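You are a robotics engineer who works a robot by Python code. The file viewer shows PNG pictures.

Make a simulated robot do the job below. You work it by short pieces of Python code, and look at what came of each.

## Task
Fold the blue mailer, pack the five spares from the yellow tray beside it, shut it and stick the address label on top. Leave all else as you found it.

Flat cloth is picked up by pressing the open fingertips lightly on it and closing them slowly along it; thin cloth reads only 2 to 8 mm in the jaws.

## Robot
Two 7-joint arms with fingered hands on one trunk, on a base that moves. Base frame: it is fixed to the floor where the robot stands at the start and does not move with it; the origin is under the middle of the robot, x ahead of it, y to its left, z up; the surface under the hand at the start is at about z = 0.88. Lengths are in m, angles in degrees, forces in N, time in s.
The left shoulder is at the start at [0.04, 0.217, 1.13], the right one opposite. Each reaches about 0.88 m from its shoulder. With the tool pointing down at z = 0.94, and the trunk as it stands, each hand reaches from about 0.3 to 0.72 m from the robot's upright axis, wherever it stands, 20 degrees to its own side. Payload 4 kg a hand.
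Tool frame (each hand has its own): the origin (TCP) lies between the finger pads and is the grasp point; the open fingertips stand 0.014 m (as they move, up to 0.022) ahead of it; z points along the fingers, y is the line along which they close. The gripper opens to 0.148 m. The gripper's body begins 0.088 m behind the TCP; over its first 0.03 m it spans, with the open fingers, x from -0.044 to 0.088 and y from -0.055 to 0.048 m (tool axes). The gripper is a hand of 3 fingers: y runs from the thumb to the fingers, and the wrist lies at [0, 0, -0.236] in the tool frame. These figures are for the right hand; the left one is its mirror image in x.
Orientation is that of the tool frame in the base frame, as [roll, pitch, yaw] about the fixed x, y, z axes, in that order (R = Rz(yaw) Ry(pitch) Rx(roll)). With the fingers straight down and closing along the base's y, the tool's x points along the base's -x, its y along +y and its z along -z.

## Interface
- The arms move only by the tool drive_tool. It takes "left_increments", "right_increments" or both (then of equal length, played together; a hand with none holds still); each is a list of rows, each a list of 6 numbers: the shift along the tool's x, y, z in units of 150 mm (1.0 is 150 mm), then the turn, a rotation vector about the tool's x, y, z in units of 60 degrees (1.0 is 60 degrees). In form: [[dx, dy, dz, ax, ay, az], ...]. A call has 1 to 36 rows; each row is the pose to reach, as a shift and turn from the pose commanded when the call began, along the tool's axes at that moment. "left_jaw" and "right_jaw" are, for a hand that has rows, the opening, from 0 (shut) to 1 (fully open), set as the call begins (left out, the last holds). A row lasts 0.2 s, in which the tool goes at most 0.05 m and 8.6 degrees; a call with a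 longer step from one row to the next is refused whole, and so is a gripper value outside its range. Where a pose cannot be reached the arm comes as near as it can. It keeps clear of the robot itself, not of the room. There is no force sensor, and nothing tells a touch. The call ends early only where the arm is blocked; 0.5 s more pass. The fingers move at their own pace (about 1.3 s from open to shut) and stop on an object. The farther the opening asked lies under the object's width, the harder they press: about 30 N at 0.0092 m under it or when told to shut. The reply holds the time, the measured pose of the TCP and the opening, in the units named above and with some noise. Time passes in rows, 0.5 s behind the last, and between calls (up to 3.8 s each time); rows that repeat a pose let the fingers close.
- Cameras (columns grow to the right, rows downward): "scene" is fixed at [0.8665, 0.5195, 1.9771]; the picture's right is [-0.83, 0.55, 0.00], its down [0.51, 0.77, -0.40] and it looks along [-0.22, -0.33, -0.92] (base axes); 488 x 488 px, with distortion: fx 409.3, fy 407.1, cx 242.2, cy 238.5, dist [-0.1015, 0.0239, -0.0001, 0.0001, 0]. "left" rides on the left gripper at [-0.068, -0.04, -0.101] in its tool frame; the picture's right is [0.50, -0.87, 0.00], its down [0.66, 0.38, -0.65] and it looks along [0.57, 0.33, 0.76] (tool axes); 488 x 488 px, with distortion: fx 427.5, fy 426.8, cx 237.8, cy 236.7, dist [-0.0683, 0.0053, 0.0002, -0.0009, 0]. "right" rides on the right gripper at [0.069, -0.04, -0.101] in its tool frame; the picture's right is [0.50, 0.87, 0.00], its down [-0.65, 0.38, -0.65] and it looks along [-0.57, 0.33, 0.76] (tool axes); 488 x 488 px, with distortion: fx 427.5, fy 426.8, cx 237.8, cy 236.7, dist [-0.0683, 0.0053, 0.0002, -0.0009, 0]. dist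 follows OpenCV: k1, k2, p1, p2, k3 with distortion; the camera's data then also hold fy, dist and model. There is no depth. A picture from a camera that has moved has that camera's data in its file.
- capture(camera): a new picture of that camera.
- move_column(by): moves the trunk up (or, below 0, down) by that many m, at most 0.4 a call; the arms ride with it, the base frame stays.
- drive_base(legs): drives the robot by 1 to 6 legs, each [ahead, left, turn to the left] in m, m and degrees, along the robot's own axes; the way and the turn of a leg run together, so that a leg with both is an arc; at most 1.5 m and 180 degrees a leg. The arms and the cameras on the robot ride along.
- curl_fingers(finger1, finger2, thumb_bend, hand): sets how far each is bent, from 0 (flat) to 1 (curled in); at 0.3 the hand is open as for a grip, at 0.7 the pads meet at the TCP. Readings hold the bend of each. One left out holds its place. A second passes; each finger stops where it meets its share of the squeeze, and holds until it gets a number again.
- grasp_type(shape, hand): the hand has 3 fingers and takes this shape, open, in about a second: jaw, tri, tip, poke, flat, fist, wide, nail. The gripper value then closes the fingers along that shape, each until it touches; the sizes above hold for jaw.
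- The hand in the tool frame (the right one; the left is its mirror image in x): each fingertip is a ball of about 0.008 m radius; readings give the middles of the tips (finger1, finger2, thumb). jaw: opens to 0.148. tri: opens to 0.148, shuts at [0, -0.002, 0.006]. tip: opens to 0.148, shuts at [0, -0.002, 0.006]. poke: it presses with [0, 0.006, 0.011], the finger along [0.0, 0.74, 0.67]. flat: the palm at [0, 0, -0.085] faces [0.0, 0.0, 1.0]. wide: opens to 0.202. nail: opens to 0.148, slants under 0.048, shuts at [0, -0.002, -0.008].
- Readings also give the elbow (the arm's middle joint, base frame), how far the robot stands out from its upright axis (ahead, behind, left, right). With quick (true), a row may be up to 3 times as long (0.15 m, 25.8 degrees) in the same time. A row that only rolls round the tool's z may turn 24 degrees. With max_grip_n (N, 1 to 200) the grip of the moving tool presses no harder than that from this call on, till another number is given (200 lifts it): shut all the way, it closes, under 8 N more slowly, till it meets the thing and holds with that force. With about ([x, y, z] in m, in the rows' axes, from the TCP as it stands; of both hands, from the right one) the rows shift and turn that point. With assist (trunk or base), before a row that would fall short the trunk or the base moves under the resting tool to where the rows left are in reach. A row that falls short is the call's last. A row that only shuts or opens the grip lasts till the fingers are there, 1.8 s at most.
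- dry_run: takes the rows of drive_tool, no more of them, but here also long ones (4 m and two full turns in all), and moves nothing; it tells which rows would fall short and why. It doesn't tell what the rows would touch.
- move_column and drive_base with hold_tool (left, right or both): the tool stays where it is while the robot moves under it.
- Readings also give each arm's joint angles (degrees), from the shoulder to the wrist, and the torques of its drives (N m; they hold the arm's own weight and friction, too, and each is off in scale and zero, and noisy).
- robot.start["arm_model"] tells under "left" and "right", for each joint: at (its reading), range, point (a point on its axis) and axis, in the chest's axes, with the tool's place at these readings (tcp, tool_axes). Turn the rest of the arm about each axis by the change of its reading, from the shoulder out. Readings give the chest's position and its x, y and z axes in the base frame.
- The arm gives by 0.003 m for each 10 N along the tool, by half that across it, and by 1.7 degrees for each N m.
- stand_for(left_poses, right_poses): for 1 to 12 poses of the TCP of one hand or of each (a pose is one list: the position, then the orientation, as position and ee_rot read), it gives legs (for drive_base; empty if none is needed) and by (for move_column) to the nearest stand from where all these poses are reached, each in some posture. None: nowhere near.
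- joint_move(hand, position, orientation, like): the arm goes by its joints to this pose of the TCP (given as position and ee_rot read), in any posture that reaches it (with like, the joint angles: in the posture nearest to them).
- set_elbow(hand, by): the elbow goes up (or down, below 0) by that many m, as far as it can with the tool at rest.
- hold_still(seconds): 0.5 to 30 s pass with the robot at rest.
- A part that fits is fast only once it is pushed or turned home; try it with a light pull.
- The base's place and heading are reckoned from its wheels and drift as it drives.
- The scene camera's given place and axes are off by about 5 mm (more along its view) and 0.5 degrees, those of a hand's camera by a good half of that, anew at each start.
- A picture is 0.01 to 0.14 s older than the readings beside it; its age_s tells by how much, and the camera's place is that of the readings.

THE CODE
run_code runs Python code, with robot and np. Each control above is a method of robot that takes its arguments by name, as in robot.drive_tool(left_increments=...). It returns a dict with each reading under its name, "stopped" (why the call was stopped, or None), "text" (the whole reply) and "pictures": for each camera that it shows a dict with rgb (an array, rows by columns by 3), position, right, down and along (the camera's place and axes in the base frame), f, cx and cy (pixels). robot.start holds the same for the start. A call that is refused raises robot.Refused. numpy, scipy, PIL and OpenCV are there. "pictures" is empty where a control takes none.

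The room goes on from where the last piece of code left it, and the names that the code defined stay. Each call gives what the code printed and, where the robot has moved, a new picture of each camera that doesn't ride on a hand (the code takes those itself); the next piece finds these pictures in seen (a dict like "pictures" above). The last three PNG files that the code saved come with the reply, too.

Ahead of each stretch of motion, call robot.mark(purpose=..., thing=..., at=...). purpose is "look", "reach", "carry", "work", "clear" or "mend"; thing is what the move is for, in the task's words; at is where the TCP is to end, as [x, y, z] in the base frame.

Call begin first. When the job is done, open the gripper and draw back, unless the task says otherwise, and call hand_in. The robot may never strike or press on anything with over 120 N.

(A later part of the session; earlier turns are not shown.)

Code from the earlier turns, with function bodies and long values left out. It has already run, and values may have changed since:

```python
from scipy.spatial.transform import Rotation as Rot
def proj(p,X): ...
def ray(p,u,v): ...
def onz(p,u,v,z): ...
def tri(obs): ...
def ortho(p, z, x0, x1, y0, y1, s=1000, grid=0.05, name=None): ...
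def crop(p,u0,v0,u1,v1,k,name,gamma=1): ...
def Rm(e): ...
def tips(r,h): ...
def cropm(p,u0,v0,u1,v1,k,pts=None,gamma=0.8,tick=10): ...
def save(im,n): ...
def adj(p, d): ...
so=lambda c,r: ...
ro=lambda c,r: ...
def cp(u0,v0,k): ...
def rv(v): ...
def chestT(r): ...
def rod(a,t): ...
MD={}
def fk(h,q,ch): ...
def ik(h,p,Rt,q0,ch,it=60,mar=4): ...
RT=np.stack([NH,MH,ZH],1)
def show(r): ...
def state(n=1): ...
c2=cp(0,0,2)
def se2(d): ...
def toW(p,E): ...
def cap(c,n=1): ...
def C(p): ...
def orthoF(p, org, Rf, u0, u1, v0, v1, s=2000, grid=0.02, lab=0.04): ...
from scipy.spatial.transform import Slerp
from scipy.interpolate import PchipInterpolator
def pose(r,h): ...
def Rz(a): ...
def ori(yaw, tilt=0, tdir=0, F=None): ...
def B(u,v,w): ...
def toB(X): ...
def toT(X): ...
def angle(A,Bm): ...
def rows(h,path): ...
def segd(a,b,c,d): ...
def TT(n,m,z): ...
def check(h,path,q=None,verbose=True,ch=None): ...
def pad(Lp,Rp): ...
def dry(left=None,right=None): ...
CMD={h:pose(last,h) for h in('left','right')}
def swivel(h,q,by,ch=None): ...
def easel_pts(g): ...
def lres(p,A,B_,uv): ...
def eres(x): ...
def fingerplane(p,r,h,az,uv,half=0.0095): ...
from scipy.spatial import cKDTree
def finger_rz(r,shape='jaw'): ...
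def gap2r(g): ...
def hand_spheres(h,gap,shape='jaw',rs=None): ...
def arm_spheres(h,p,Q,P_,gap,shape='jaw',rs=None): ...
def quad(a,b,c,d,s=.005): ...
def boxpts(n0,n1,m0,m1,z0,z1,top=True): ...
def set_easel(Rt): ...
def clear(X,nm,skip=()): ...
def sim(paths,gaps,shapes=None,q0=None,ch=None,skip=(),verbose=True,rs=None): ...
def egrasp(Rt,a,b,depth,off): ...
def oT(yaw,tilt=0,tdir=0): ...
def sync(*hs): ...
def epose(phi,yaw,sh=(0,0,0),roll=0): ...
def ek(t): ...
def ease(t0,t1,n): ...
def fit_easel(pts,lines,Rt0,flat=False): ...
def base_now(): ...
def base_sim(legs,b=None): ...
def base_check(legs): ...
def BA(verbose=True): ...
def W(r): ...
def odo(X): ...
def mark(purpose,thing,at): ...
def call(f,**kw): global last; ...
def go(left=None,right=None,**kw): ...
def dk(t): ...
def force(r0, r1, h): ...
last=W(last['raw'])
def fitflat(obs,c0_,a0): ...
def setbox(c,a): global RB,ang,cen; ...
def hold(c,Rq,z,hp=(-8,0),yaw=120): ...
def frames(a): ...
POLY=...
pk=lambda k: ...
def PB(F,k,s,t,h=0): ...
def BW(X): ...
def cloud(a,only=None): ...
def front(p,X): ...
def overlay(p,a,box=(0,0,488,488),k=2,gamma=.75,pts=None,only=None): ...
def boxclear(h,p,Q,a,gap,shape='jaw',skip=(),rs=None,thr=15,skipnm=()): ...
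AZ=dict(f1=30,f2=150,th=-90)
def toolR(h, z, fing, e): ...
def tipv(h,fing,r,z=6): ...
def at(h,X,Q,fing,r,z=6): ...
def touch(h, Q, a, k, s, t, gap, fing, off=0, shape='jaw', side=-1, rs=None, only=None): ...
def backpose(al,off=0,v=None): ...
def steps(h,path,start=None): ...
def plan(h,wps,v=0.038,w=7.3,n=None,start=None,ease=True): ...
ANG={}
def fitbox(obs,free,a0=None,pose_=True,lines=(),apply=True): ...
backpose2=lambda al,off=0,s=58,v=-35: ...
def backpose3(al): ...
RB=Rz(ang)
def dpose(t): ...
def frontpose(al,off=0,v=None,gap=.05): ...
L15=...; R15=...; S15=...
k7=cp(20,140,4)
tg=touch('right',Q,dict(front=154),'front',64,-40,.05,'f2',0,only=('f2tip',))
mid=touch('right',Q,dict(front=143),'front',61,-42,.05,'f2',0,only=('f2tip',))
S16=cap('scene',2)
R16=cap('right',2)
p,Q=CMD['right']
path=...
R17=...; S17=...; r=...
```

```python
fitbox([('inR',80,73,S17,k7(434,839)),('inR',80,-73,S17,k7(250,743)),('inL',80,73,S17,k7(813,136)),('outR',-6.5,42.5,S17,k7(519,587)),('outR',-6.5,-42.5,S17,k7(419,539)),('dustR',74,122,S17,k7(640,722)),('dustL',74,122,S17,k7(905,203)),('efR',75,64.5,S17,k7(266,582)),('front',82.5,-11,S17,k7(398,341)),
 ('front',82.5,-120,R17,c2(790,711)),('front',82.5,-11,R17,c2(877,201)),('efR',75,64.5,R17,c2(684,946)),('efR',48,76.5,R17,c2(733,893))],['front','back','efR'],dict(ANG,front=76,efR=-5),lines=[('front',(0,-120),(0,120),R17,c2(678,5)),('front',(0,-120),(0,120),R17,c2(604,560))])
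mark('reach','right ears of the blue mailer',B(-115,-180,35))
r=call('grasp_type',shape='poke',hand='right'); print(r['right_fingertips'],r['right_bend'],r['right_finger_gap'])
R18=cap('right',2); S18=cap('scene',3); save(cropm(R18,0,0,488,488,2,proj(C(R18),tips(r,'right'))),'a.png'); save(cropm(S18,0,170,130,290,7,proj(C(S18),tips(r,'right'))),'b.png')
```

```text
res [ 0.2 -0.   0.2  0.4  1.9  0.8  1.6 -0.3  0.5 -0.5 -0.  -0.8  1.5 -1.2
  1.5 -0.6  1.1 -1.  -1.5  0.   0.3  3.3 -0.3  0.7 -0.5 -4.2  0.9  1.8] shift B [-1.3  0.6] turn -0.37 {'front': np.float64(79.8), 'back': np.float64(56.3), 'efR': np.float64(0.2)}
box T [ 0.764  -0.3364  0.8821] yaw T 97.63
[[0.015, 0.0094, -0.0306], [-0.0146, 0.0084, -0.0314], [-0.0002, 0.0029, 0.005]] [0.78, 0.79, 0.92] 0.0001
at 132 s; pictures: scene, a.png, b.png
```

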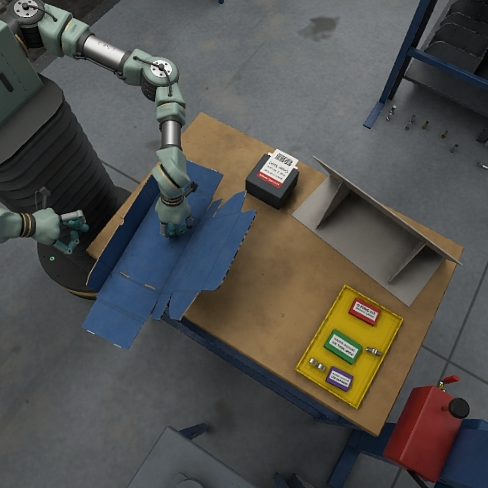

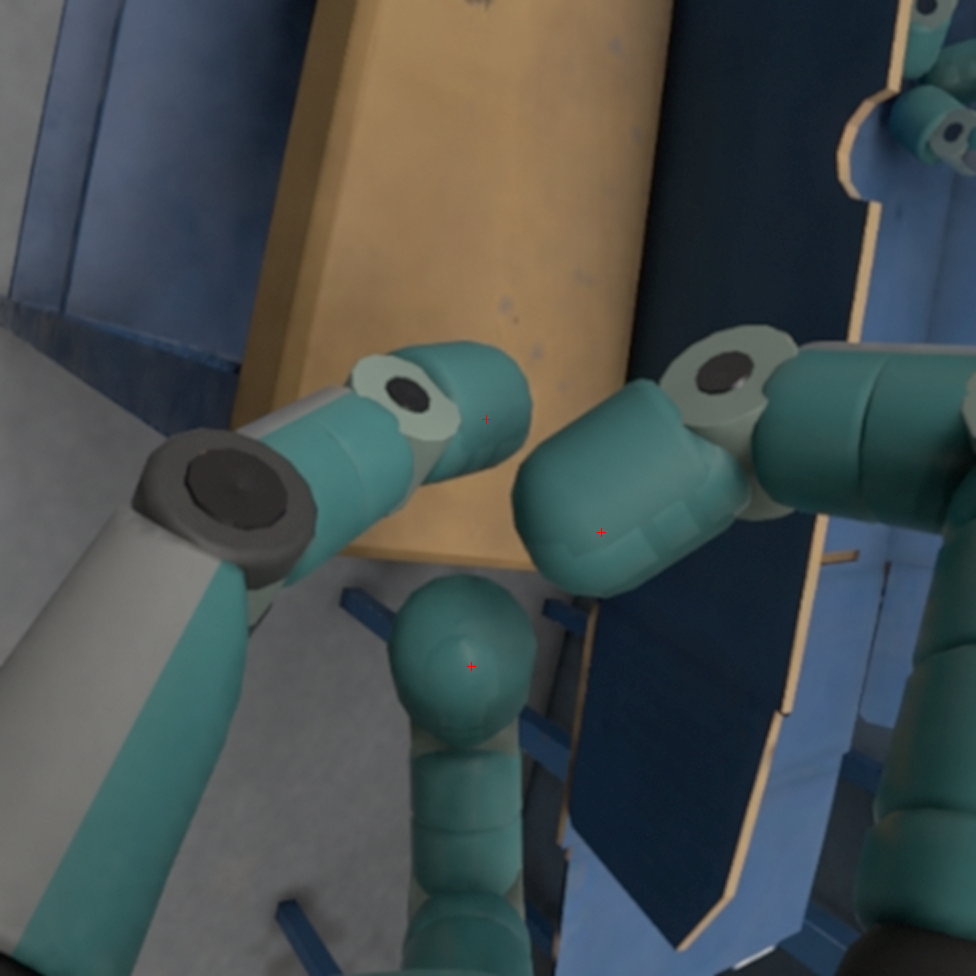

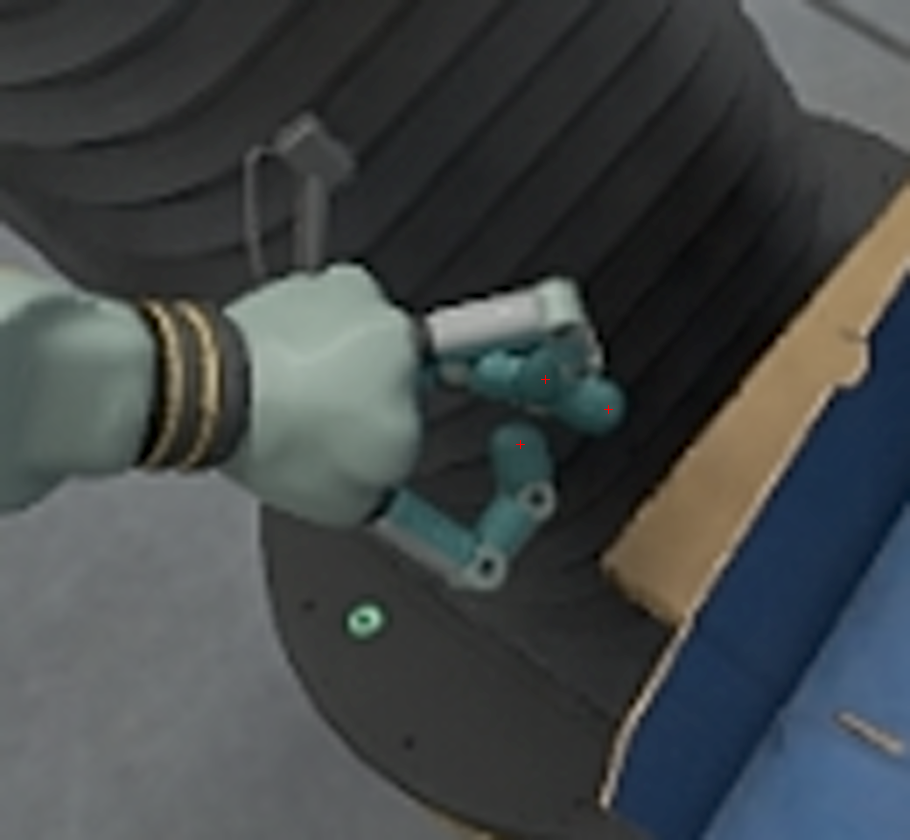

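```python
_hs=hand_spheres
def hand_spheres(h,gap,shape='jaw',rs=None):
    if shape!='poke': return _hs(h,gap,shape,rs)
    Hs,nm=_hs(h,.004); Hs=Hs.copy(); sx=1 if h=='right' else -1; i=0
    for n,az in(('f1',30),('f2',150),('th',-90)):
        J=np.array([[32,-88],[66,-51],[40,-28],[17,-31]] if n!='th' else [[32,-88],[39,-38],[15,-10],[-3,5]])/1000.; e=np.array([sx*np.cos(np.radians(az)),np.sin(np.radians(az))])
        for a,b,m in((0,1,5),(1,2,4),(2,3,3)):
            for t in np.arange(m)/m:
                q=J[a]+t*(J[b]-J[a]); Hs[i,:3]=[*(e*q[0]),q[1]]; i+=1
        Hs[i,:3]=[*(e*J[3][0]),J[3][1]]; i+=2
    return Hs,nm
def dirv(az,pit):
    az,pit=np.radians([az,pit]); return np.array([np.cos(az)*np.cos(pit),np.sin(az)*np.cos(pit),-np.sin(pit)])
def handR(h,az,pit,fing,clock):
    # clock: where the named finger lies, seen along the tool: 0 top, 90 right, 180 bottom, 270 left
    z=dirv(az,pit); rt=np.cross(z,[0,0,1.]) if abs(pit)<89.9 else dirv(az-90,0); rt/=np.linalg.norm(rt); up=np.cross(rt,z); c=np.radians(clock)
    return toolR(h,z,fing,up*np.cos(c)+rt*np.sin(c))
def keyed(K):
    K=np.array(K,float); f=PchipInterpolator(K[:,0],K[:,1:]); return lambda x: f(np.clip(x,K[0,0],K[-1,0]))
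# columns: ear angle, wall angle, s, t, azimuth, pitch, clock
KF=keyed([[0,79,58,38,32,38,125],[45,86,58,36,50,38,125],[90,86,58,32,72,38,125],[125,78,58,28,88,40,125],[155,74,58,26,100,42,125]])
KB=keyed([[0,56,60,48,66,22,120],[35,72,60,46,68,26,120],[80,80,60,38,70,32,125],[120,74,58,28,66,38,130],[155,66,58,24,56,42,135]])
def earpose(which,be,off=0,h='right',K=None):
    K=K or (KF if which=='f' else KB); wa,s,t,az,pit,ck=K(be); S_='R' if h=='right' else 'L'
    a=dict(ANG); a.update({('front' if which=='f' else 'back'):wa,'e'+which+S_:be})
    return touch(h,handR(h,az,pit,'th',ck),a,'e'+which+S_,s,t,0,'th',off,'poke',only=('thtip',)),a
for w_,ex in(('f',{}),('b',{'efR':82})):
    for be in(0,25,50,75,100,125,155):
        (p,Q),a=earpose(w_,be); a.update(ex); print(w_,be,toB(p).round(),boxclear('right',p,Q,a,0,'poke',thr=10,skipnm=('thtip',)))
print(angle(CMD['right'][1],earpose('f',0)[0][1]))
p1=plan('right',[(B(-190,-140,70),Slerp([0,1],Rot.from_matrix([CMD['right'][1],earpose('f',0)[0][1]]))(.6).as_matrix()),earpose('f',0,20)[0]])+[earpose('f',b_)[0] for b_ in ease(0,155,16)]
q,_,_=sim({'right':p1},{},{'right':'poke'})
p2=plan('right',[(B(20,-215,60),handR('right',80,35,'th',122)),(B(110,-225,42),earpose('b',0)[0][1]),earpose('b',0,10)[0]],start=p1[-1])+[earpose('b',b_)[0] for b_ in ease(0,155,16)]
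q,_,_=sim({'right':p2},{},{'right':'poke'},q0=q)
```

```text
f 0 [ -99. -183.   37.] efR:1th
f 25 [ -70. -182.   40.] efR:3th
f 50 [ -45. -170.   40.] efR:5th
f 75 [ -28. -150.   39.] efR:6th
f 100 [ -23. -125.   38.] efR:6th
f 125 [ -31. -100.   40.] efR:6th
f 155 [-51. -76.  36.] front:-4f1 efR:-5f1
b 0 [ 115. -186.   35.] ebR:1th inR:-5cam
b 25 [  82. -184.   50.] ebR:4th inR:7cam
b 50 [  52. -172.   53.] ebR:6th
b 75 [  32. -151.   49.] ebR:6th
b 100 [  28. -125.   46.] efR:0f1 ebR:6th
b 125 [  37. -100.   43.] efR:-9f1 ebR:4th
b 155 [ 58. -77.  37.] efR:5body ebR:2th
107.30985655508488
right 34 rows err 0.0165 q [  94.   24. -143.   71.  -14.   61.  -13.] elb [ 1.1  -0.51  1.27] wr [ 1.01 -0.33  1.08]
   r-table 27 th@33
right 26 rows err 0.0277 q [  89.   29. -129.   79.  -15.   16.   48.] elb [ 1.13 -0.53  1.25] wr [ 0.99 -0.35  1.08]
   r-table 28 th@25
at 132 s; pictures: none, as the robot has not moved
```

```python
def chest_at(n,m,hd,z):
    return TT(n,m,z)+RT@Rz(hd)@[.005,0,0],RT@Rz(hd)
def base_q(n,m,hd,z):
    b=base_now(); z0=last['chest position'][2]; q={h:np.array(last[h+'_joint angles']) for h in CMD}
    for t in np.linspace(0,1,12):
        ch=chest_at(b[0]+t*(n-b[0]),b[1]+t*(m-b[1]),b[2]+t*(hd-b[2]),z0+t*(z-z0))
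        for h in q: q[h],_,_=ik(h,*pose(last,h),q[h],ch)
    return q,ch
def cage(h,Px,Pw,pit,r,fing,az=None,u=0):
    # the two outer fingertips' middle at (Px inward of the side crease, Pw up); the named finger opposite
    sg=1 if h=='right' else -1; az=sg*90 if az is None else az
    z=dirv(az,pit); e=dirv(az,pit-90); Q=toolR(h,z,fing,e)
    X=np.array([u,sg*(Px-123),Pw])+e*r/2-z*6
    return BW(X),Q
CK=np.array([[-175,-118,-14,74],[-150,-70,-14,74],[-105,-18,-14,76],[-60,22,-12,80],[-28,44,-6,86],[-9,52,2,90],[-9,54,25,90],[-9,54,50,90],[-9,52,74,90]])
KF=keyed([[0,79,58,38,32,30,125],[45,86,58,36,50,30,125],[90,86,58,32,70,32,125],[125,78,60,28,80,36,135],[152,74,62,28,84,40,150]])
KB=keyed([[0,56,60,52,66,22,112],[35,72,60,48,68,24,115],[80,80,60,38,72,28,122],[120,74,58,28,74,32,135],[152,66,60,26,74,38,150]])
for w_,ex in(('f',{}),('b',{'efR':82})):
    for be in(0,25,100,125,152):
        (p,Q),a=earpose(w_,be); a.update(ex); print(w_,be,toB(p).round(),boxclear('right',p,Q,a,0,'poke',thr=10,skipnm=('thtip',)))
def seq_right(fing):
    p1=plan('right',[(B(-190,-140,70),Slerp([0,1],Rot.from_matrix([CMD['right'][1],earpose('f',0)[0][1]]))(.6).as_matrix()),earpose('f',0,20)[0]])+[earpose('f',b_)[0] for b_ in ease(0,152,14)]
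    p2=plan('right',[(B(20,-215,60),handR('right',76,30,'th',125)),(B(110,-225,42),earpose('b',0)[0][1]),earpose('b',0,10)[0]],start=p1[-1])+[earpose('b',b_)[0] for b_ in ease(0,152,14)]
    p3=plan('right',[(B(0,-260,90),handR('right',74,25,'th',150)),cage('right',-260,-20,0,57,fing,74),cage('right',-250,-118,-14,57,fing,74)]+[cage('right',*k[:3],57,fing,k[3]) for k in CK],start=p2[-1])
    return p1,p2,p3
for st_ in[(.80,-.81,97,1.17),(.85,-.81,97,1.17),(.85,-.81,97,1.10),(.90,-.81,100,1.15)]:
    q0,ch=base_q(*st_)
    for fing in('f1','f2'):
        q=q0; o=[]
        for pa,sh,g in zip(seq_right(fing),('poke','poke','jaw'),(0,0,.098)):
            q,e,b=sim({'right':pa},{'right':g},{'right':sh},q0=q,ch=ch,verbose=False); o.append(f"err {e['right']*1000:.1f} q {q['right'].round()}")
        print(st_,fing,*o,sep=' | ')
```

```text
f 0 [ -99. -183.   36.] efR:1th
f 25 [ -70. -182.   39.] efR:3th
f 100 [ -23. -125.   37.] efR:6th inR:9cam
f 125 [-31. -99.  40.] front:-0f1 efR:-1f1
f 152 [-50. -75.  39.] front:-9f1 efR:-7f1
b 0 [ 117. -186.   39.] ebR:1th inR:-0cam
b 25 [  83. -184.   53.] ebR:4th inR:8cam
b 100 [  29. -125.   45.] efR:4f1 ebR:5th inR:9cam
b 125 [  37. -100.   43.] efR:-8f1 ebR:3th
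b 152 [ 56. -77.  40.] efR:10f1 ebR:1th
(0.8, -0.81, 97, 1.17) | f1 | err 134.5 q [ 112.   46. -143.  120.  -17.   14.   55.] | err 0.0 q [ 107.   40. -139.  102.   -1.   19.   46.] | err 45.4 q [ 122.   27. -143.  101.  -53.   51.  168.]
(0.8, -0.81, 97, 1.17) | f2 | err 134.5 q [ 112.   46. -143.  120.  -17.   14.   55.] | err 0.0 q [ 107.   40. -139.  102.   -1.   19.   46.] | err 57.9 q [ 124.   27. -143.  108.  -62.   44.   65.]
(0.85, -0.81, 97, 1.17) | f1 | err 143.2 q [  90.   48. -111.  119.  109.  -28.  -51.] | err 0.1 q [  96.   40. -119.  102.  135.  -20.  -73.] | err 151.5 q [  85.   -8.  -24.   10.  101. -150.   44.]
(0.85, -0.81, 97, 1.17) | f2 | err 143.2 q [  90.   48. -111.  119.  109.  -28.  -51.] | err 0.1 q [  96.   40. -119.  102.  135.  -20.  -73.] | err 151.5 q [  85.   -8.  -24.   10.  101. -149.  -76.]
(0.85, -0.81, 97, 1.1) | f1 | err 143.8 q [ 111.   46. -124.  122.  129.  -23.  -62.] | err 0.1 q [ 109.   39. -126.  105.  149.  -21.  -78.] | err 33.2 q [  73.   25.  -50.  104.  141. -141.   97.]
(0.85, -0.81, 97, 1.1) | f2 | err 143.8 q [ 111.   46. -124.  122.  129.  -23.  -62.] | err 0.1 q [ 109.   39. -126.  105.  149.  -21.  -78.] | err 151.6 q [  94.   -7.  -55.   10.  144. -160.  -62.]
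(0.9, -0.81, 100, 1.15) | f1 | err 148.3 q [ 103.   40. -125.  121.   99.  -15.  -38.] | err 0.0 q [ 104.   34. -129.  104.  142.  -10.  -76.] | err 9.4 q [  63.   19.  -44.  104.  136. -150.  104.]
(0.9, -0.81, 100, 1.15) | f2 | err 148.3 q [ 103.   40. -125.  121.   99.  -15.  -38.] | err 0.0 q [ 104.   34. -129.  104.  142.  -10.  -76.] | err 9.7 q [  63.   19.  -44.  104.  136. -150.  -16.]
at 132 s; pictures: none, as the robot has not moved
```

```python
import inspect, time
print(CK); print(POLY)
for b in (0,30,60,90,120,150): print(b,KF(b),KB(b))
```

```text
[[-175 -118  -14   74]
 [-150  -70  -14   74]
 [-105  -18  -14   76]
 [ -60   22  -12   80]
 [ -28   44   -6   86]
 [  -9   52    2   90]
 [  -9   54   25   90]
 [  -9   54   50   90]
 [  -9   52   74   90]]
{'base': [(-79.5, -123), (79.5, -123), (79.5, 123), (-79.5, 123)], 'front': [(0, -120), (82.5, -120), (82.5, 120), (0, 120)], 'back': [(0, -120), (82, -120), (83.5, -112), (83.5, 112), (82, 120), (0, 120)], 'lid': [(0, -112), (154, -112), (154, 112), (0, 112)], 'tuck': [(0, -108), (58, -108), (72, -102), (77, -88), (77, 88), (72, 102), (58, 108), (0, 108)], 'ef': [(0, 3), (75, 3), (75, 64.5), (48, 76.5), (0, 80.5)], 'eb': [(0, 3), (75, 3), (75, 64.5), (48, 76.5), (0, 80.5)], 'dust': [(0, 2), (24, 8), (45, 24), (62, 46), (74, 67), (74, 122), (0, 147)], 'out': [(0, -79.5), (84, -79.5), (84, 79.5), (0, 79.5)], 'top': [(0, -76), (7, -76), (7, 76), (0, 76)], 'in': [(0, -76), (80, -73), (80, 73), (0, 76)]}
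0 [ 79.  58.  38.  32.  30. 125.] [ 56.  60.  52.  66.  22. 112.]
30 [ 84.96296296  58.          36.83950617  43.78557505  30.
 125.        ] [ 70.51044497  60.          48.72768816  67.6624431   23.6624431
 114.4664136 ]
60 [ 86.          58.          34.90297977  56.84319016  30.30120103
 125.        ] [ 77.95173051  60.          42.88863725  70.27950515  26.09076576
 118.31240096]
90 [ 86.  58.  32.  70.  32. 125.] [ 79.41734813  59.6875      35.29586618  72.67053432  28.90766967
 124.49842111]
120 [ 79.09753902  59.65089218  28.16002931  78.94997629  35.34169981
 133.04045767] [ 74.  58.  28.  74.  32. 135.]
150 [ 74.23212902  61.83794735  28.          83.81250981  39.67589471
 148.66367459] [ 66.58524387  59.77978516  26.01099694  74.          37.55012756
 148.94055083]
at 132 s; pictures: none, as the robot has not moved
```

```python
ps=cap('scene',3); pl=cap('left',2); pr=cap('right',2)
save(overlay(ps,ANG,k=2),'a.png') if False else None
from PIL import Image
Image.fromarray(overlay(ps,ANG,k=2)).save('a.png'); Image.fromarray(overlay(pl,ANG,k=2)).save('b.png'); Image.fromarray(overlay(pr,ANG,k=2)).save('c.png')
am=robot.start['arm_model']['right']; print(am)
```

```text
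{'at': [108.27, 36.87, -77.52, 109.31, -118.38, 135.32, 116.7], 'range': [[-66.0, 170.0], [-23.0, 147.0], [-147.0, 147.0], [2.0, 144.0], [-164.0, 164.0], [-164.0, 164.0], [-172.0, 172.0]], 'point': [[0.035, -0.147, 0.0009], [0.035, -0.2171, 0.0009], [0.1181, -0.2829, 0.0287], [0.3267, -0.4128, 0.1054], [0.3716, -0.3389, 0.1418], [0.411, -0.1622, 0.1957], [0.4114, -0.1622, 0.1407]], 'axis': [[0.0, -1.0, -0.0005], [0.3177, 0.0005, -0.9482], [0.7586, -0.6001, 0.2539], [-0.4331, -0.1733, 0.8846], [0.2085, 0.9355, 0.2853], [-0.3855, 0.7739, -0.5025], [0.0076, 0.0008, -1.0]], 'slides': [False, False, False, False, False, False, False], 'tcp': [0.4128, -0.162, -0.04], 'tool_axes': [[-1.0, -0.0004, -0.0076], [-0.0004, 1.0, 0.0008], [0.0076, 0.0008, -1.0]]}
at 132 s; pictures: a.png, b.png, c.png
```

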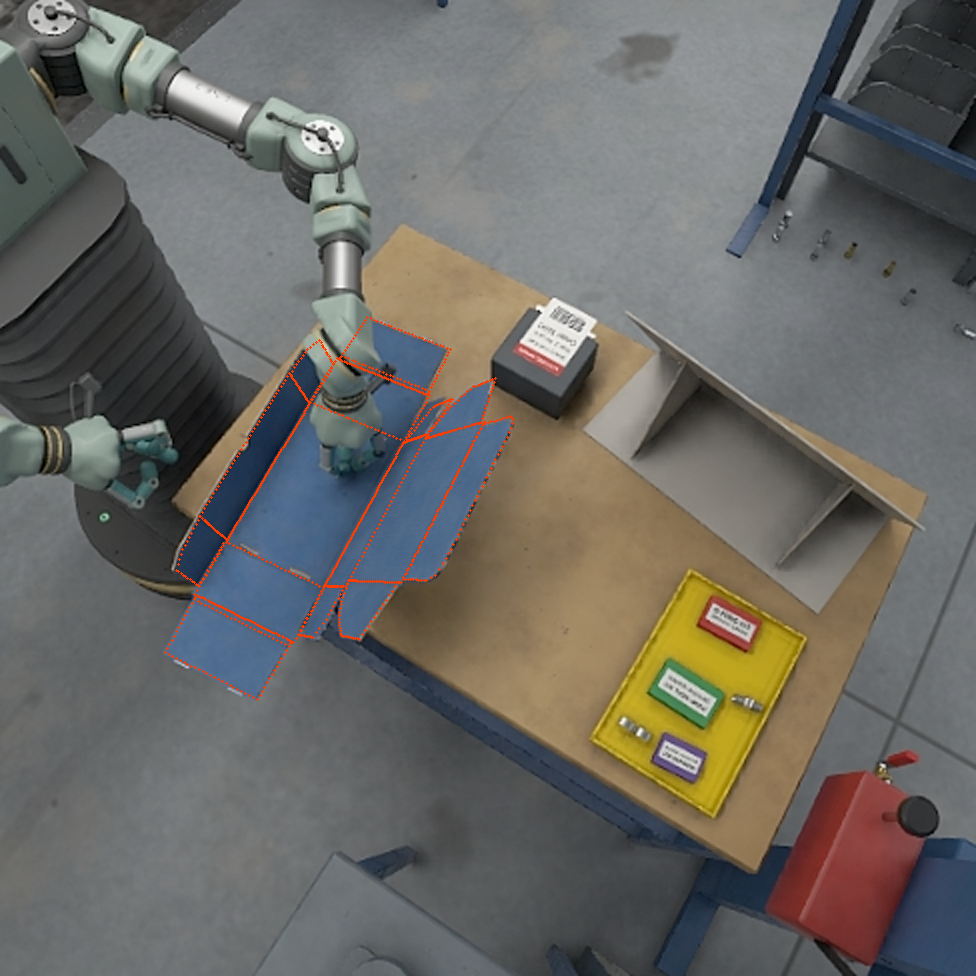

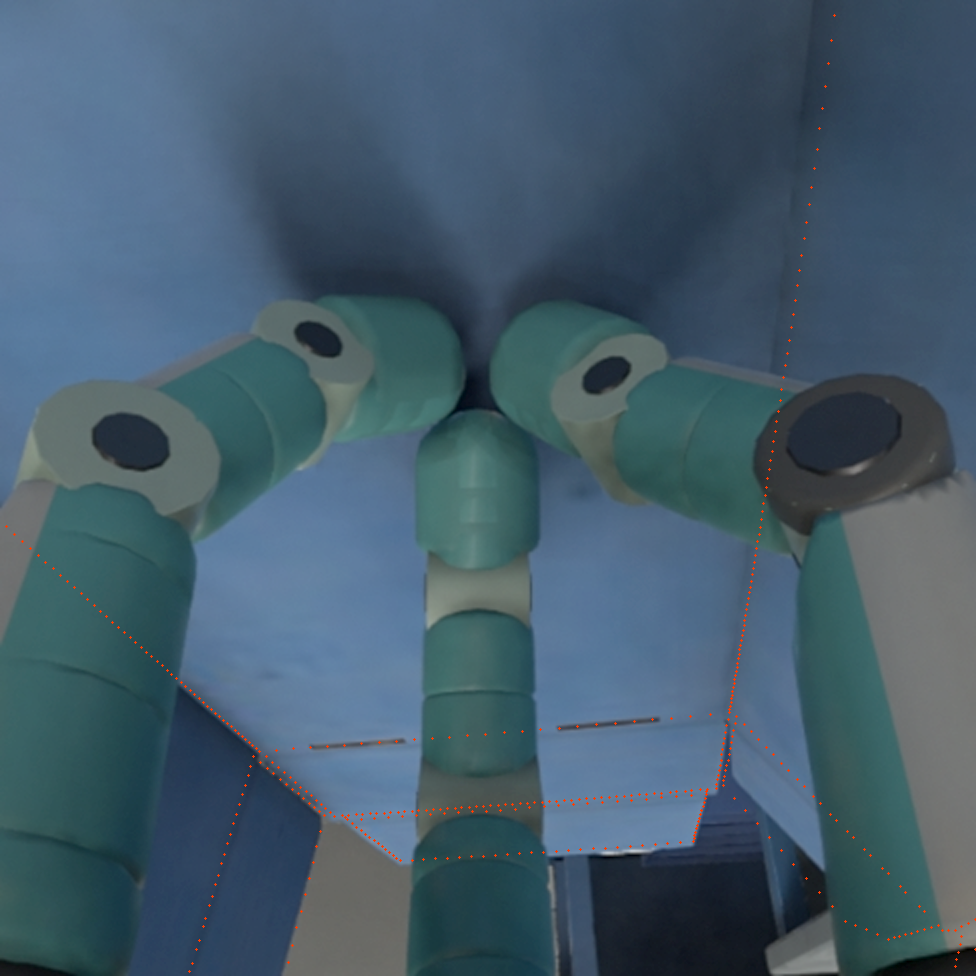

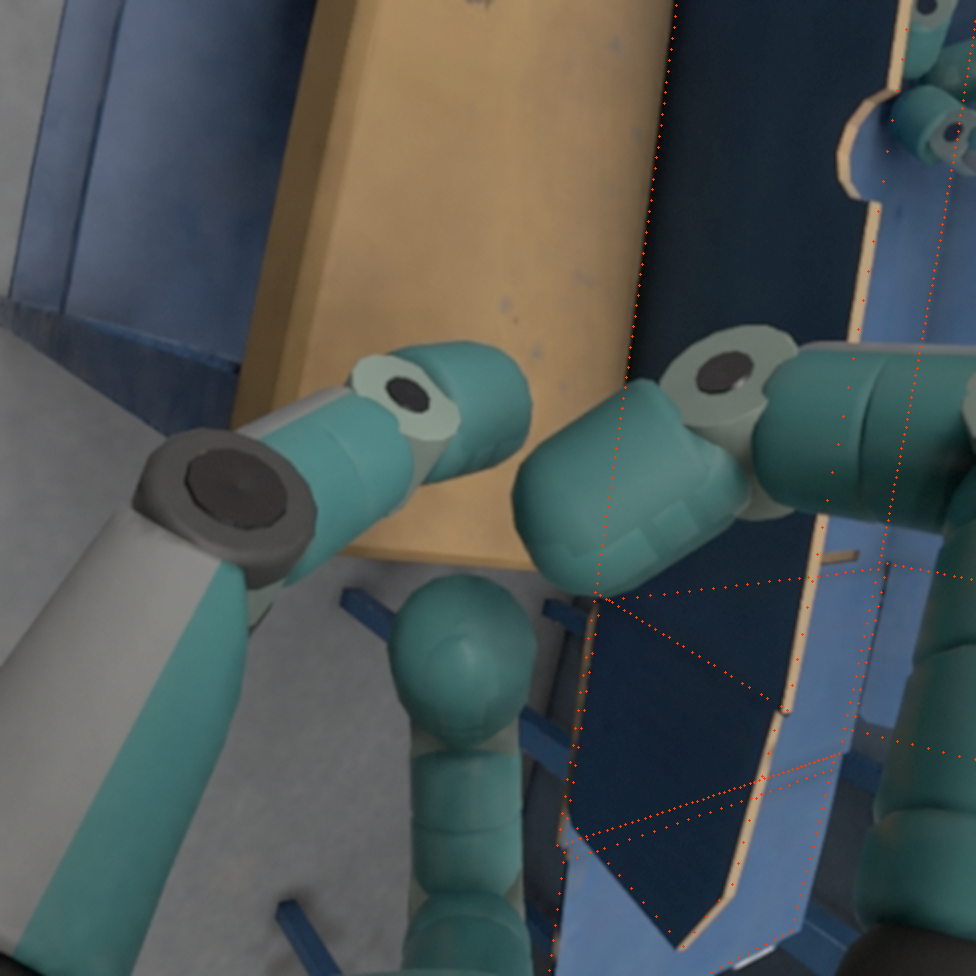

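```python
def desc(h,Q):
    Qb=RB.T@Q; z=Qb[:,2]; az=np.degrees(np.arctan2(z[1],z[0])); pit=np.degrees(np.arcsin(-z[2])); rt=np.cross(z,[0,0,1.]); rt/=np.linalg.norm(rt); up=np.cross(rt,z); o={}
    for f in('th','f1','f2'):
        a=np.radians(AZ[f] if h=='right' else 180-AZ[f]); e=Qb[:,0]*np.cos(a)+Qb[:,1]*np.sin(a); o[f]=round(np.degrees(np.arctan2(e@rt,e@up))%360)
    return round(az),round(pit),o
for h in CMD: print(h,desc(h,pose(last,h)[1]),toB(pose(last,h)[0]).round(1))
print({k:v for k,v in last.items() if k not in('pictures','raw','text')})
```

```text
left (-97, 78, {'th': 243, 'f1': 123, 'f2': 3}) [31.8 56.1 16.5]
right (51, 48, {'th': 244, 'f1': 4, 'f2': 124}) [-183.9  -60.6   76.8]
{'stopped': None, 'time_s': 131.9, 'left_position': array([0.77032134, 0.00648439, 0.8986    ]), 'left_ee_rot': array([174.5       , -10.6       ,  52.32593333]), 'left_finger_gap': 0.0062, 'left_shape': 'wide', 'left_bend': [0.68, 0.69, 0.68], 'left_fingertips': [[-0.0098, 0.0049, 0.006], [0.009, 0.005, 0.0054], [0.0005, -0.0111, 0.006]], 'left_joint angles': [73.0, 18.0, -85.4, 71.4, -123.9, 88.5, 54.5], 'left_joint torques': [7.83, -0.14, -0.43, -0.04, -0.31, 0.33, -0.11], 'left_elbow': array([ 0.61454126, -0.26875713,  1.1691    ]), 'right_position': array([ 0.98364052, -0.11446262,  0.9589    ]), 'right_ee_rot': array([ 158.9       ,  -36.9       , -154.57406667]), 'right_finger_gap': 0.0001, 'right_shape': 'poke', 'right_bend': [0.78, 0.79, 0.92], 'right_fingertips': [[0.015, 0.0094, -0.0306], [-0.0146, 0.0084, -0.0314], [-0.0002, 0.0029, 0.005]], 'right_joint angles': [32.4, 50.9, -51.7, 140.0, 72.0, -78.3, 100.5], 'right_joint torques': [7.82, 7.38, 4.31, 4.41, -0.06, 0.43, -0.07], 'right_elbow': array([ 1.41034285, -0.1345467 ,  1.0691    ]), 'trunk travel left (down,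 up)': [-0.439, 0.067], 'robot x, y, heading': [np.float64(1.0434877196728014), np.float64(-0.5006295385034714), np.float64(113.22593333085611)], 'stands out': [0.628, 0.276, 0.37, 0.562], 'chest position': array([ 1.04166301, -0.49794617,  1.2682    ]), 'chest axes': array([[-3.98336643e-01,  9.17282257e-01, -2.00000000e-03],
       [-9.17282257e-01, -3.98336643e-01,  8.00000000e-04],
       [-1.92761927e-05,  2.09991153e-03,  1.00000000e+00]]), 'W': True}
at 132 s; pictures: none, as the robot has not moved
```

```python
mark('reach','right front ear of the mailer',B(-120,-175,45))
r=call('grasp_type',shape='flat',hand='right')
print(r['right_fingertips'],r['right_bend'],r['right_finger_gap'],toB(pose(r,'right')[0]))
pr=cap('right',2); ps=cap('scene',3)
save(overlay(pr,ANG,k=2),'b.png'); save(cropm(ps,0,170,140,310,6),'a.png')
```

```text
[[0.0149, 0.0116, 0.0139], [-0.0166, 0.0073, 0.0135], [-0.0005, 0.0323, -0.0085]] [0.61, 0.61, 0.77] 0.1421 [-183.86175415  -60.64349368   76.72380682]
at 133 s; pictures: scene, b.png, a.png
```

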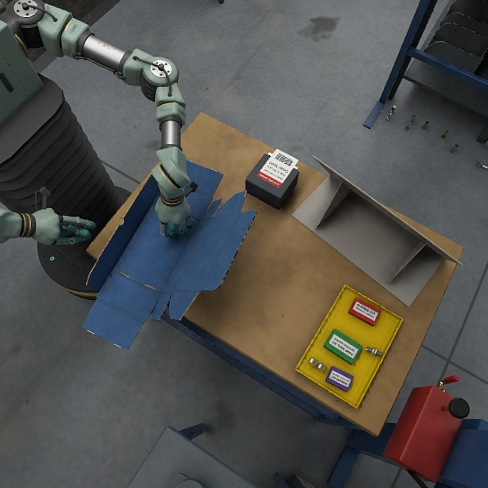

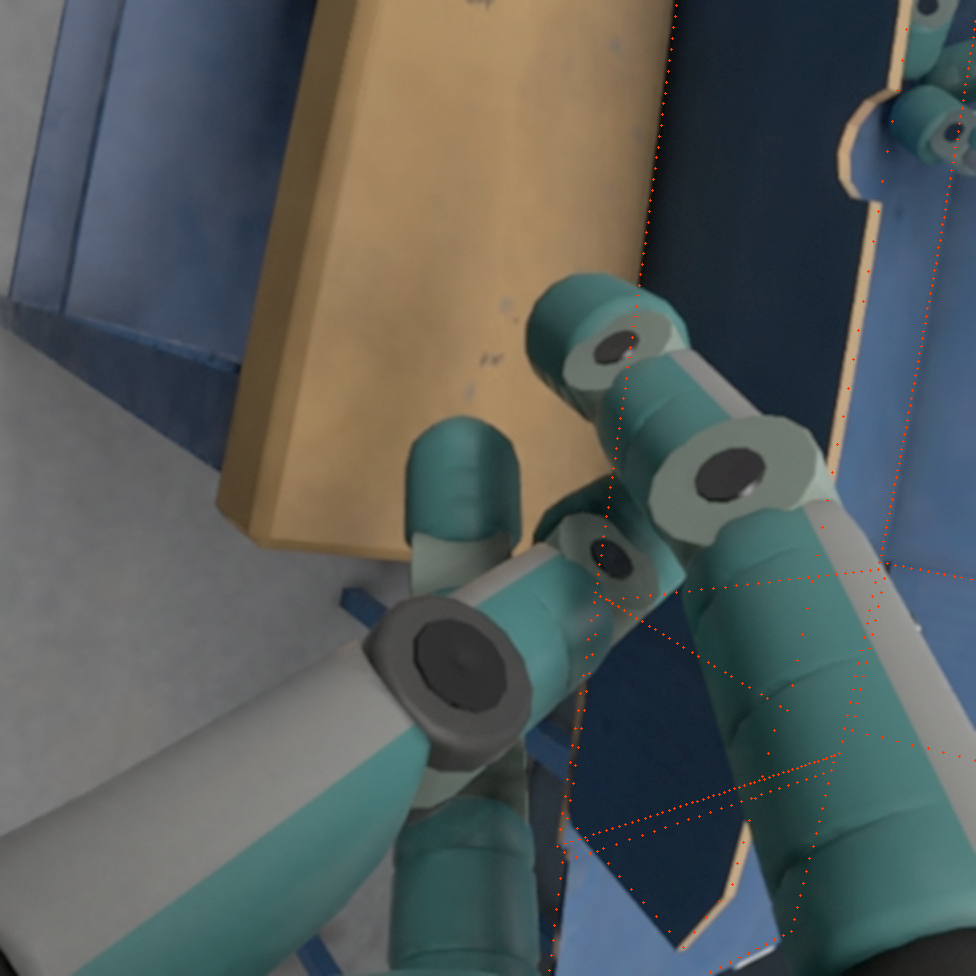

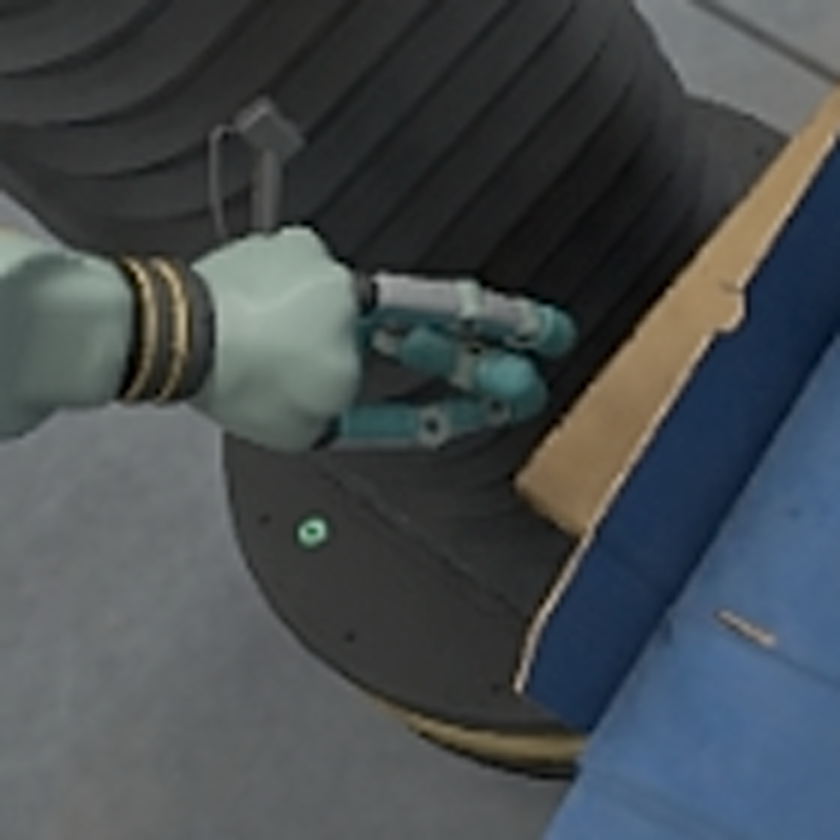

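```python
_hs2=hand_spheres
def hand_spheres(h,gap,shape='jaw',rs=None):
    if shape!='flat': return _hs2(h,gap,shape,rs)
    Hs,nm=_hs(h,.004); Hs=Hs.copy(); sx=1 if h=='right' else -1; i=0
    for n,az in(('f1',30),('f2',150),('th',-90)):
        J=np.array([[32,-88],[36,-38],[28,-7],[18.5,14]] if n!='th' else [[32,-88],[8,-44],[-14,-21],[-32,-8.5]])/1000.; e=np.array([sx*np.cos(np.radians(az)),np.sin(np.radians(az))])
        for a,b,m in((0,1,5),(1,2,4),(2,3,3)):
            for t in np.arange(m)/m:
                q=J[a]+t*(J[b]-J[a]); Hs[i,:3]=[*(e*q[0]),q[1]]; i+=1
        Hs[i,:3]=[*(e*J[3][0]),J[3][1]]; i+=2
    return Hs,nm
def trees(a,skip=()):
    c=cloud(a); return {k:cKDTree(v) for k,v in c.items() if k not in skip}
def mind(h,p,Q,TR,Hs):
    X=p+Hs[:,:3]@Q.T; return {k:((t.query(X)[0]-Hs[:,3])*1000-.8).min() for k,t in TR.items()}
HsL,_=hand_spheres('left',.006)
for fold in (30,36,42):
    a=dict(front=80,back=92,lid=fold,tuck=4,efL=0,ebL=-5); TR=trees(a,skip=('base','outL','outR','topL','topR','inL','inR'))
    TR['front92']=trees(dict(front=90))['front']
    res=[]
    for u in(-20,-10,0,10,20,30):
      for v in(70,95):
        for tilt in(15,22,30,38):
          for td in(0,-25,-50,-70,-90):
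            for yaw in range(60,200,15):
                Q=ori(yaw,tilt,td); d=mind('left',B(u,v,16),Q,TR,HsL); k=min(d,key=d.get); res.append((round(d[k],1),u,v,tilt,td,yaw,k))
    res.sort(reverse=True); print(fold,res[:8])
```

```text
30 [(np.float64(23.7), 20, 95, 38, -50, 120, 'dustL'), (np.float64(23.7), 20, 95, 38, -50, 105, 'dustL'), (np.float64(23.7), 20, 95, 38, -50, 90, 'dustL'), (np.float64(22.9), 10, 95, 38, -50, 105, 'efL'), (np.float64(22.8), 0, 95, 30, -50, 105, 'front92'), (np.float64(22.1), 20, 95, 38, -50, 135, 'front92'), (np.float64(21.5), 0, 95, 30, -50, 90, 'front92'), (np.float64(21.2), -10, 95, 38, -70, 105, 'dustL')]
36 [(np.float64(22.2), 10, 95, 38, -50, 105, 'dustL'), (np.float64(18.5), 10, 95, 38, -50, 120, 'efL'), (np.float64(17.8), 10, 95, 38, -50, 90, 'front92'), (np.float64(17.2), 30, 95, 38, -25, 105, 'front92'), (np.float64(17.2), 30, 95, 38, -25, 90, 'front92'), (np.float64(16.8), 10, 70, 38, -50, 90, 'front92'), (np.float64(15.9), -20, 95, 38, -70, 90, 'front92'), (np.float64(15.2), 10, 95, 38, -50, 135, 'front92')]
42 [(np.float64(14.5), -10, 95, 30, -50, 90, 'dustL'), (np.float64(14.2), -10, 95, 30, -50, 105, 'efL'), (np.float64(13.1), 0, 95, 38, -50, 105, 'efL'), (np.float64(12.5), 10, 95, 38, -50, 135, 'dustL'), (np.float64(12.5), 10, 95, 38, -50, 120, 'dustL'), (np.float64(12.5), 10, 95, 38, -50, 105, 'dustL'), (np.float64(12.5), 10, 95, 38, -50, 90, 'dustL'), (np.float64(11.8), 10, 95, 38, -50, 75, 'front92')]
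at 133 s; pictures: none, as the robot has not moved
```

```python
def wallpt(which,wa,a,v,t):
    sg=1 if which=='b' else -1; c,s=np.cos(np.radians(wa)),np.sin(np.radians(wa))
    return np.array([sg*(79.5+t*c-a*s),v,t*s+a*c])
MF=np.array([0,9.5,14])/1000
def flatp(h,wa,a,v,t,az,pit,ck):
    sg=1 if h=='right' else -1; Q=handR(h,sg*az,pit,'th',(sg*ck)%360); return BW(wallpt('b',wa,a,sg*v,t))-Q@MF,Q
KBE=[(56,-32,-215,52,84,14,255),(56,-32,-172,52,84,14,255),(68,10,-170,48,82,16,255),(72,42,-160,42,80,19,255),(72,56,-135,38,78,22,255),(64,53,-100,36,78,24,255),(58,46,-55,36,80,25,255)]
def tipat(h,X,az,pit,ck,fing,r,ref='f1'):
    sg=1 if h=='right' else -1; Q=handR(h,sg*az,pit,ref,(sg*ck)%360); X=np.array(X,float)*[1,sg,1]; return at(h,X,Q,fing,r)
def lidpt(wa,la,t,off,v):
    F=frames(dict(back=wa,lid=la)); X=PB(F,'lid',t,0,-off); X[1]=v; return X
KL=[(54,-2),(70,-1),(85,2),(92,12),(92,25),(92,38)]
def forkp(h,a,v,w,az,pit,ck=340,wa=90): return tipat(h,wallpt('f',wa,a,v,w),az,pit,ck,'f2',33)
KFE=[(-25,-215,40,70,22),(-22,-170,40,70,22),(5,-170,38,74,23),(30,-160,37,80,24),(38,-135,37,86,25),(36,-100,37,88,25),(36,-55,37,88,25)]
def fullseq():
    cur=pose(last,'right')
    p0=plan('right',[(B(-190,-170,100),handR('right',62,32,'th',250)),(B(-60,-260,90),handR('right',74,20,'th',255))],start=cur)
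    p1=plan('right',[flatp('right',*k) for k in KBE],start=p0[-1]); p1+=plan('right',[flatp('right',64,60,-130,40,80,22,255),flatp('right',60,50,-225,55,78,18,255)],start=p1[-1])
    p2=plan('right',[tipat('right',lidpt(54,-2,165,25,-215),68,10,0,'f2',45),tipat('right',lidpt(54,-2,165,25,-85),68,10,0,'f2',45)]+[tipat('right',lidpt(*k,165,10,-85),72,10,0,'f2',45) for k in KL],start=p1[-1])
    p3=plan('right',[tipat('right',lidpt(92,30,165,15,-215),72,10,0,'f2',45)]+[forkp('right',*k) for k in KFE]+[forkp('right',40,-215,45,84,20)],start=p2[-1])
    p4=plan('right',[cage('right',-220,10,0,57,'f1',80),cage('right',-250,-118,-14,57,'f1',74)]+[cage('right',*k[:3],57,'f1',k[3]) for k in CK],start=p3[-1])
    return p0,p1,p2,p3,p4
PS=fullseq(); print([len(p) for p in PS])
Lhold=(B(5,95,16),ori(105,35,-50))
q0=dict(left=np.array(last['left_joint angles']),right=np.array(last['right_joint angles']))
for st in [(.95,-.80,100,1.17),(1.0,-.79,100,1.17),(1.0,-.79,110,1.17),(1.05,-.765,105,1.17),(1.05,-.765,115,1.17),(1.05,-.765,105,1.10),(1.05,-.765,105,1.23)]:
    ch=chest_at(*st); print('==',st)
    q={}
    q['right']=ik('right',*PS[0][-1],ik('right',*PS[0][-1],q0['right'],chestT(last))[0],ch)[0]; q['left'],e,_=ik('left',*Lhold,q0['left'],ch); print(' left',q['left'].round(),round(e,4))
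    for p in PS[1:]:
        Qs=[];E=0
        for x in p: q['right'],e,P_=ik('right',*x,q['right'],ch); Qs.append(q['right']); E=max(E,e)
        Qs=np.array(Qs); print('  err %.4f'%E,'min',Qs.min(0).round(),'max',Qs.max(0).round())
```

```text
[9, 22, 21, 30, 31]
== (0.95, -0.8, 100, 1.17)
 left [  66.   60.  -74.  117. -123.   66.   51.] 0.0
  err 0.0001 min [ 30.  30. -61.  61. 104. -81.  15.] max [ 55.  64. -39. 117. 148. -45.  56.]
  err 0.0000 min [ 46.  21. -61.  66.  67. -66.  21.] max [ 72.  49. -43. 136. 139. -37.  99.]
  err 0.0107 min [ 34.  40. -87. 119.  56. -40. -18.] max [ 68.  72. -57. 140. 137. -18.  95.]
  err 0.0001 min [  14.   -1.  -65.   35.  118. -144.  -28.] max [ 64.  64.  29. 114. 160. -41.  97.]
== (1.0, -0.79, 100, 1.17)
 left [  64.   66.  -73.  114. -115.   63.   41.] 0.0
  err 0.0001 min [ 37.  27. -67.  65.  96. -73.  15.] max [ 59.  60. -45. 121. 143. -39.  62.]
  err 0.0001 min [ 50.  16. -66.  66.  58. -58.  23.] max [ 76.  46. -47. 134. 133. -34. 109.]
  err 0.0154 min [  42.   32. -143.  117.   41.  -46.   29.] max [102.  64. -62. 140.  92.  25. 106.]
  err 0.0408 min [  53.   -0. -143.   50.  -29.   18.   45.] max [ 122.   54. -127.  118.   49.  113.  168.]
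== (1.0, -0.79, 110, 1.17)
 left [  68.   51.  -74.  106. -115.   68.   35.] 0.0
  err 0.0001 min [ 22.  39. -63.  77.  89. -66.  15.] max [ 54.  75. -36. 128. 144. -25.  70.]
  err 0.0093 min [ 40.  32. -62.  79.  55. -52.  27.] max [ 72.  60. -44. 140. 134. -34. 115.]
  err 0.0374 min [  26.   44. -143.  125.   31.  -44.   32.] max [102.  79. -62. 140.  88.  18. 114.]
  err 0.0661 min [  49.   13. -143.   58.  -35.   11.   36.] max [ 120.   70. -127.  124.   52.  116.  168.]
== (1.05, -0.765, 105, 1.17)
 left [  65.   65.  -72.  109. -108.   64.   28.] 0.0
  err 0.0001 min [ 36.  27. -70.  78.  78. -59.  18.] max [ 59.  61. -47. 131. 137. -31.  81.]
  err 0.0000 min [ 51.  21. -70.  76.  50. -61.  31.] max [ 78.  51. -54. 138. 124. -29. 123.]
  err 0.0379 min [  36.   29. -102.  120.   30.  -59.   42.] max [ 74.  62. -61. 140.  67.  -7. 121.]
  err 0.0582 min [  53.   -1. -143.   67.  -25.    9.   36.] max [ 122.   59. -125.  126.   72.  103.  168.]
== (1.05, -0.765, 115, 1.17)
 left [  69.   50.  -74.  100. -109.   70.   23.] 0.0
  err 0.0001 min [ 27.  40. -72.  88.  68. -49.  13.] max [ 57.  77. -44. 137. 141. -15.  92.]
  err 0.0225 min [ 48.  38. -77.  87.  43. -57.  31.] max [ 80.  67. -57. 140. 128. -20. 131.]
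  err 0.0580 min [  10.   39. -113.  128.   29.  -47.   45.] max [107.  76. -49. 140.  61.  -7. 131.]
  err 0.0001 min [  48.   13. -143.   72.   22.  -38.   27.] max [ 122.   74. -112.  133.  129.  109.   65.]
== (1.05, -0.765, 105, 1.1)
 left [  73.   66.  -71.  110. -106.   74.   28.] 0.0
  err 0.0001 min [ 47.  28. -70.  85.  82. -57.  28.] max [ 68.  64. -49. 135. 135. -36.  90.]
  err 0.0001 min [ 60.  21. -68.  76.  58. -61.  41.] max [ 87.  53. -55. 136. 124. -35. 131.]
  err 0.0658 min [  63.   30. -110.  125.   41.  -58.   62.] max [ 92.  62. -63. 140.  79.  -8. 129.]
  err 0.0473 min [  63.   -2. -143.   84.  -23.    6.   38.] max [ 132.   65. -125.  132.   67.   91.  168.]
== (1.05, -0.765, 105, 1.23)
 left [  58.   63.  -74.  105. -109.   57.   28.] 0.0
  err 0.0001 min [ 29.  26. -71.  69.  79. -62.   8.] max [ 53.  59. -46. 125. 140. -26.  70.]
  err 0.0001 min [ 44.  20. -72.  73.  44. -57.  21.] max [ 72.  48. -53. 136. 126. -23. 112.]
  err 0.0096 min [  24.   29. -106.  114.   21.  -55.   48.] max [ 66.  59. -59. 140.  58.   0. 111.]
  err 0.0644 min [  41.   -0. -143.   44.  -27.    5.   41.] max [ 113.   57. -116.  119.   71.  112.  168.]
at 133 s; pictures: none, as the robot has not moved
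```

```python
_ik0=ik
def ik(h,p,Rt,q0,ch,it=60,mar=4):
    q=np.array(q0,float); lo=MD[h]['rng'][:,0]+mar; hi=MD[h]['rng'][:,1]-mar; lo[3]=10; mid=(lo+hi)/2; half=(hi-lo)/2
    q,e,P_=_ik0(h,p,Rt,q,ch,it,mar)
    for k in range(3):
        x,Rc,P_,A_=fk(h,q,ch); J=np.vstack([np.cross(A_,x-P_).T,0.25*A_.T]); nv=np.linalg.svd(J)[2][-1]
        s=(q-mid)/half; g=-(s**5+.08*s)/half*100; g[5]+=np.sign(q[5])*1.2*np.exp(-(q[5]/35)**2); d=np.clip(4*(g@nv),-2.5,2.5)
        q2,e2,P2=_ik0(h,p,Rt,np.clip(q+d*nv,lo,hi),ch,15,mar)
        if e2<=max(e,2e-4): q,e,P_=q2,e2,P2
    return q,e,P_
for st in [(.88,-.81,95,1.17),(.92,-.81,97,1.17),(.92,-.81,97,1.22),(.95,-.80,95,1.17),(.95,-.80,100,1.22),(.95,-.83,100,1.17)]:
    ch=chest_at(*st); print('==',st)
    q={}
    q['right']=ik('right',*PS[0][-1],ik('right',*PS[0][-1],q0['right'],chestT(last))[0],ch)[0]; q['left'],e,_=ik('left',*Lhold,q0['left'],ch); print(' left',q['left'].round(),round(e,4))
    for p in PS[1:]:
        Qs=[];E=0
        for x in p: q['right'],e,P_=ik('right',*x,q['right'],ch); Qs.append(q['right']); E=max(E,e)
        Qs=np.array(Qs); print('  err %.4f'%E,'min',Qs.min(0).round(),'max',Qs.max(0).round())
```

```text
== (0.88, -0.81, 95, 1.17)
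 left [  66.   57.  -76.  124. -134.   69.   66.] 0.0
  err 0.0001 min [  30.   24.  -42.   43.  112. -102.   17.] max [ 54.  61. -28. 106. 150. -63.  52.]
  err 0.0000 min [ 43.  12. -30.  53.  97. -91.  22.] max [ 64.  39. -22. 132. 139. -64.  76.]
  err 0.0001 min [ -1.  29. -36. 110. 101. -80.   3.] max [ 45.  52.  -5. 136. 135. -63.  73.]
  err 0.0225 min [  21.    3.  -60.   10.  122. -160.   -1.] max [ 70.  48.  49. 104. 160. -82.  82.]
== (0.92, -0.81, 97, 1.17)
 left [  65.   60.  -74.  120. -128.   67.   58.] 0.0
  err 0.0001 min [ 30.  24. -45.  50. 107. -94.  17.] max [ 51.  60. -30. 111. 147. -56.  55.]
  err 0.0000 min [ 42.  11. -35.  57.  88. -84.  24.] max [ 64.  40. -25. 133. 135. -63.  83.]
  err 0.0001 min [  2.  28. -41. 113.  92. -74.   5.] max [ 48.  53. -13. 139. 129. -59.  80.]
  err 0.1392 min [  21.  -15.  -38.   10.   90. -160.   -7.] max [ 86.  48.  60. 108. 160. -74.  44.]
== (0.92, -0.81, 97, 1.22)
 left [  59.   58.  -76.  117. -131.   61.   58.] 0.0
  err 0.0001 min [ 25.  20. -43.  39. 106. -98.   9.] max [ 51.  57. -29. 107. 147. -56.  47.]
  err 0.0000 min [ 38.  10. -33.  55.  87. -84.  18.] max [ 59.  37. -23. 132. 134. -62.  73.]
  err 0.0001 min [ -3.  26. -39. 108.  91. -75.  -2.] max [ 38.  50. -12. 133. 128. -59.  71.]
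  err 0.1343 min [  18.  -14.  -47.   10.   90. -154.  -20.] max [ 81.  44.  57. 103. 160. -76.  36.]
== (0.95, -0.8, 95, 1.17)
 left [  63.   67.  -73.  121. -123.   63.   54.] 0.0
  err 0.0001 min [ 35.  20. -49.  53. 103. -89.  18.] max [ 52.  55. -35. 114. 144. -54.  57.]
  err 0.0000 min [ 44.   7. -41.  58.  82. -79.  24.] max [ 64.  36. -28. 132. 131. -61.  87.]
  err 0.0001 min [ 11.  24. -48. 115.  83. -70.   8.] max [ 51.  50. -25. 140. 123. -56.  84.]
  err 0.0001 min [  16.    4.  -67.   25.  115. -142.   -3.] max [ 74.  45.  19. 111. 160. -69.  83.]
== (0.95, -0.8, 100, 1.22)
 left [  60.   58.  -75.  114. -126.   60.   51.] 0.0
  err 0.0001 min [ 22.  24. -45.  52. 101. -89.  12.] max [ 45.  59. -29. 113. 144. -48.  51.]
  err 0.0000 min [ 34.  12. -35.  63.  78. -77.  21.] max [ 57.  40. -24. 135. 130. -61.  81.]
  err 0.0001 min [ -5.  26. -41. 114.  82. -70.  -0.] max [ 39.  52. -15. 137. 122. -54.  79.]
  err 0.1441 min [  15.  -15.  -48.   10.   86. -155.  -19.] max [ 81.  46.  69. 109. 160. -68.  39.]
== (0.95, -0.83, 100, 1.17)
 left [  67.   56.  -74.  111. -121.   66.   47.] 0.0001
  err 0.0001 min [ 32.  23. -45.  47. 106. -92.  16.] max [ 53.  59. -30. 111. 145. -53.  54.]
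  err 0.0000 min [ 43.  10. -35.  52.  85. -82.  22.] max [ 65.  39. -24. 130. 132. -63.  84.]
  err 0.0001 min [  6.  27. -41. 112.  87. -72.   7.] max [ 49.  51. -16. 138. 125. -58.  81.]
  err 0.1284 min [  21.  -14.  -42.   10.   84. -155.  -12.] max [ 86.  47.  74. 108. 160. -71.  43.]
at 133 s; pictures: none, as the robot has not moved
```

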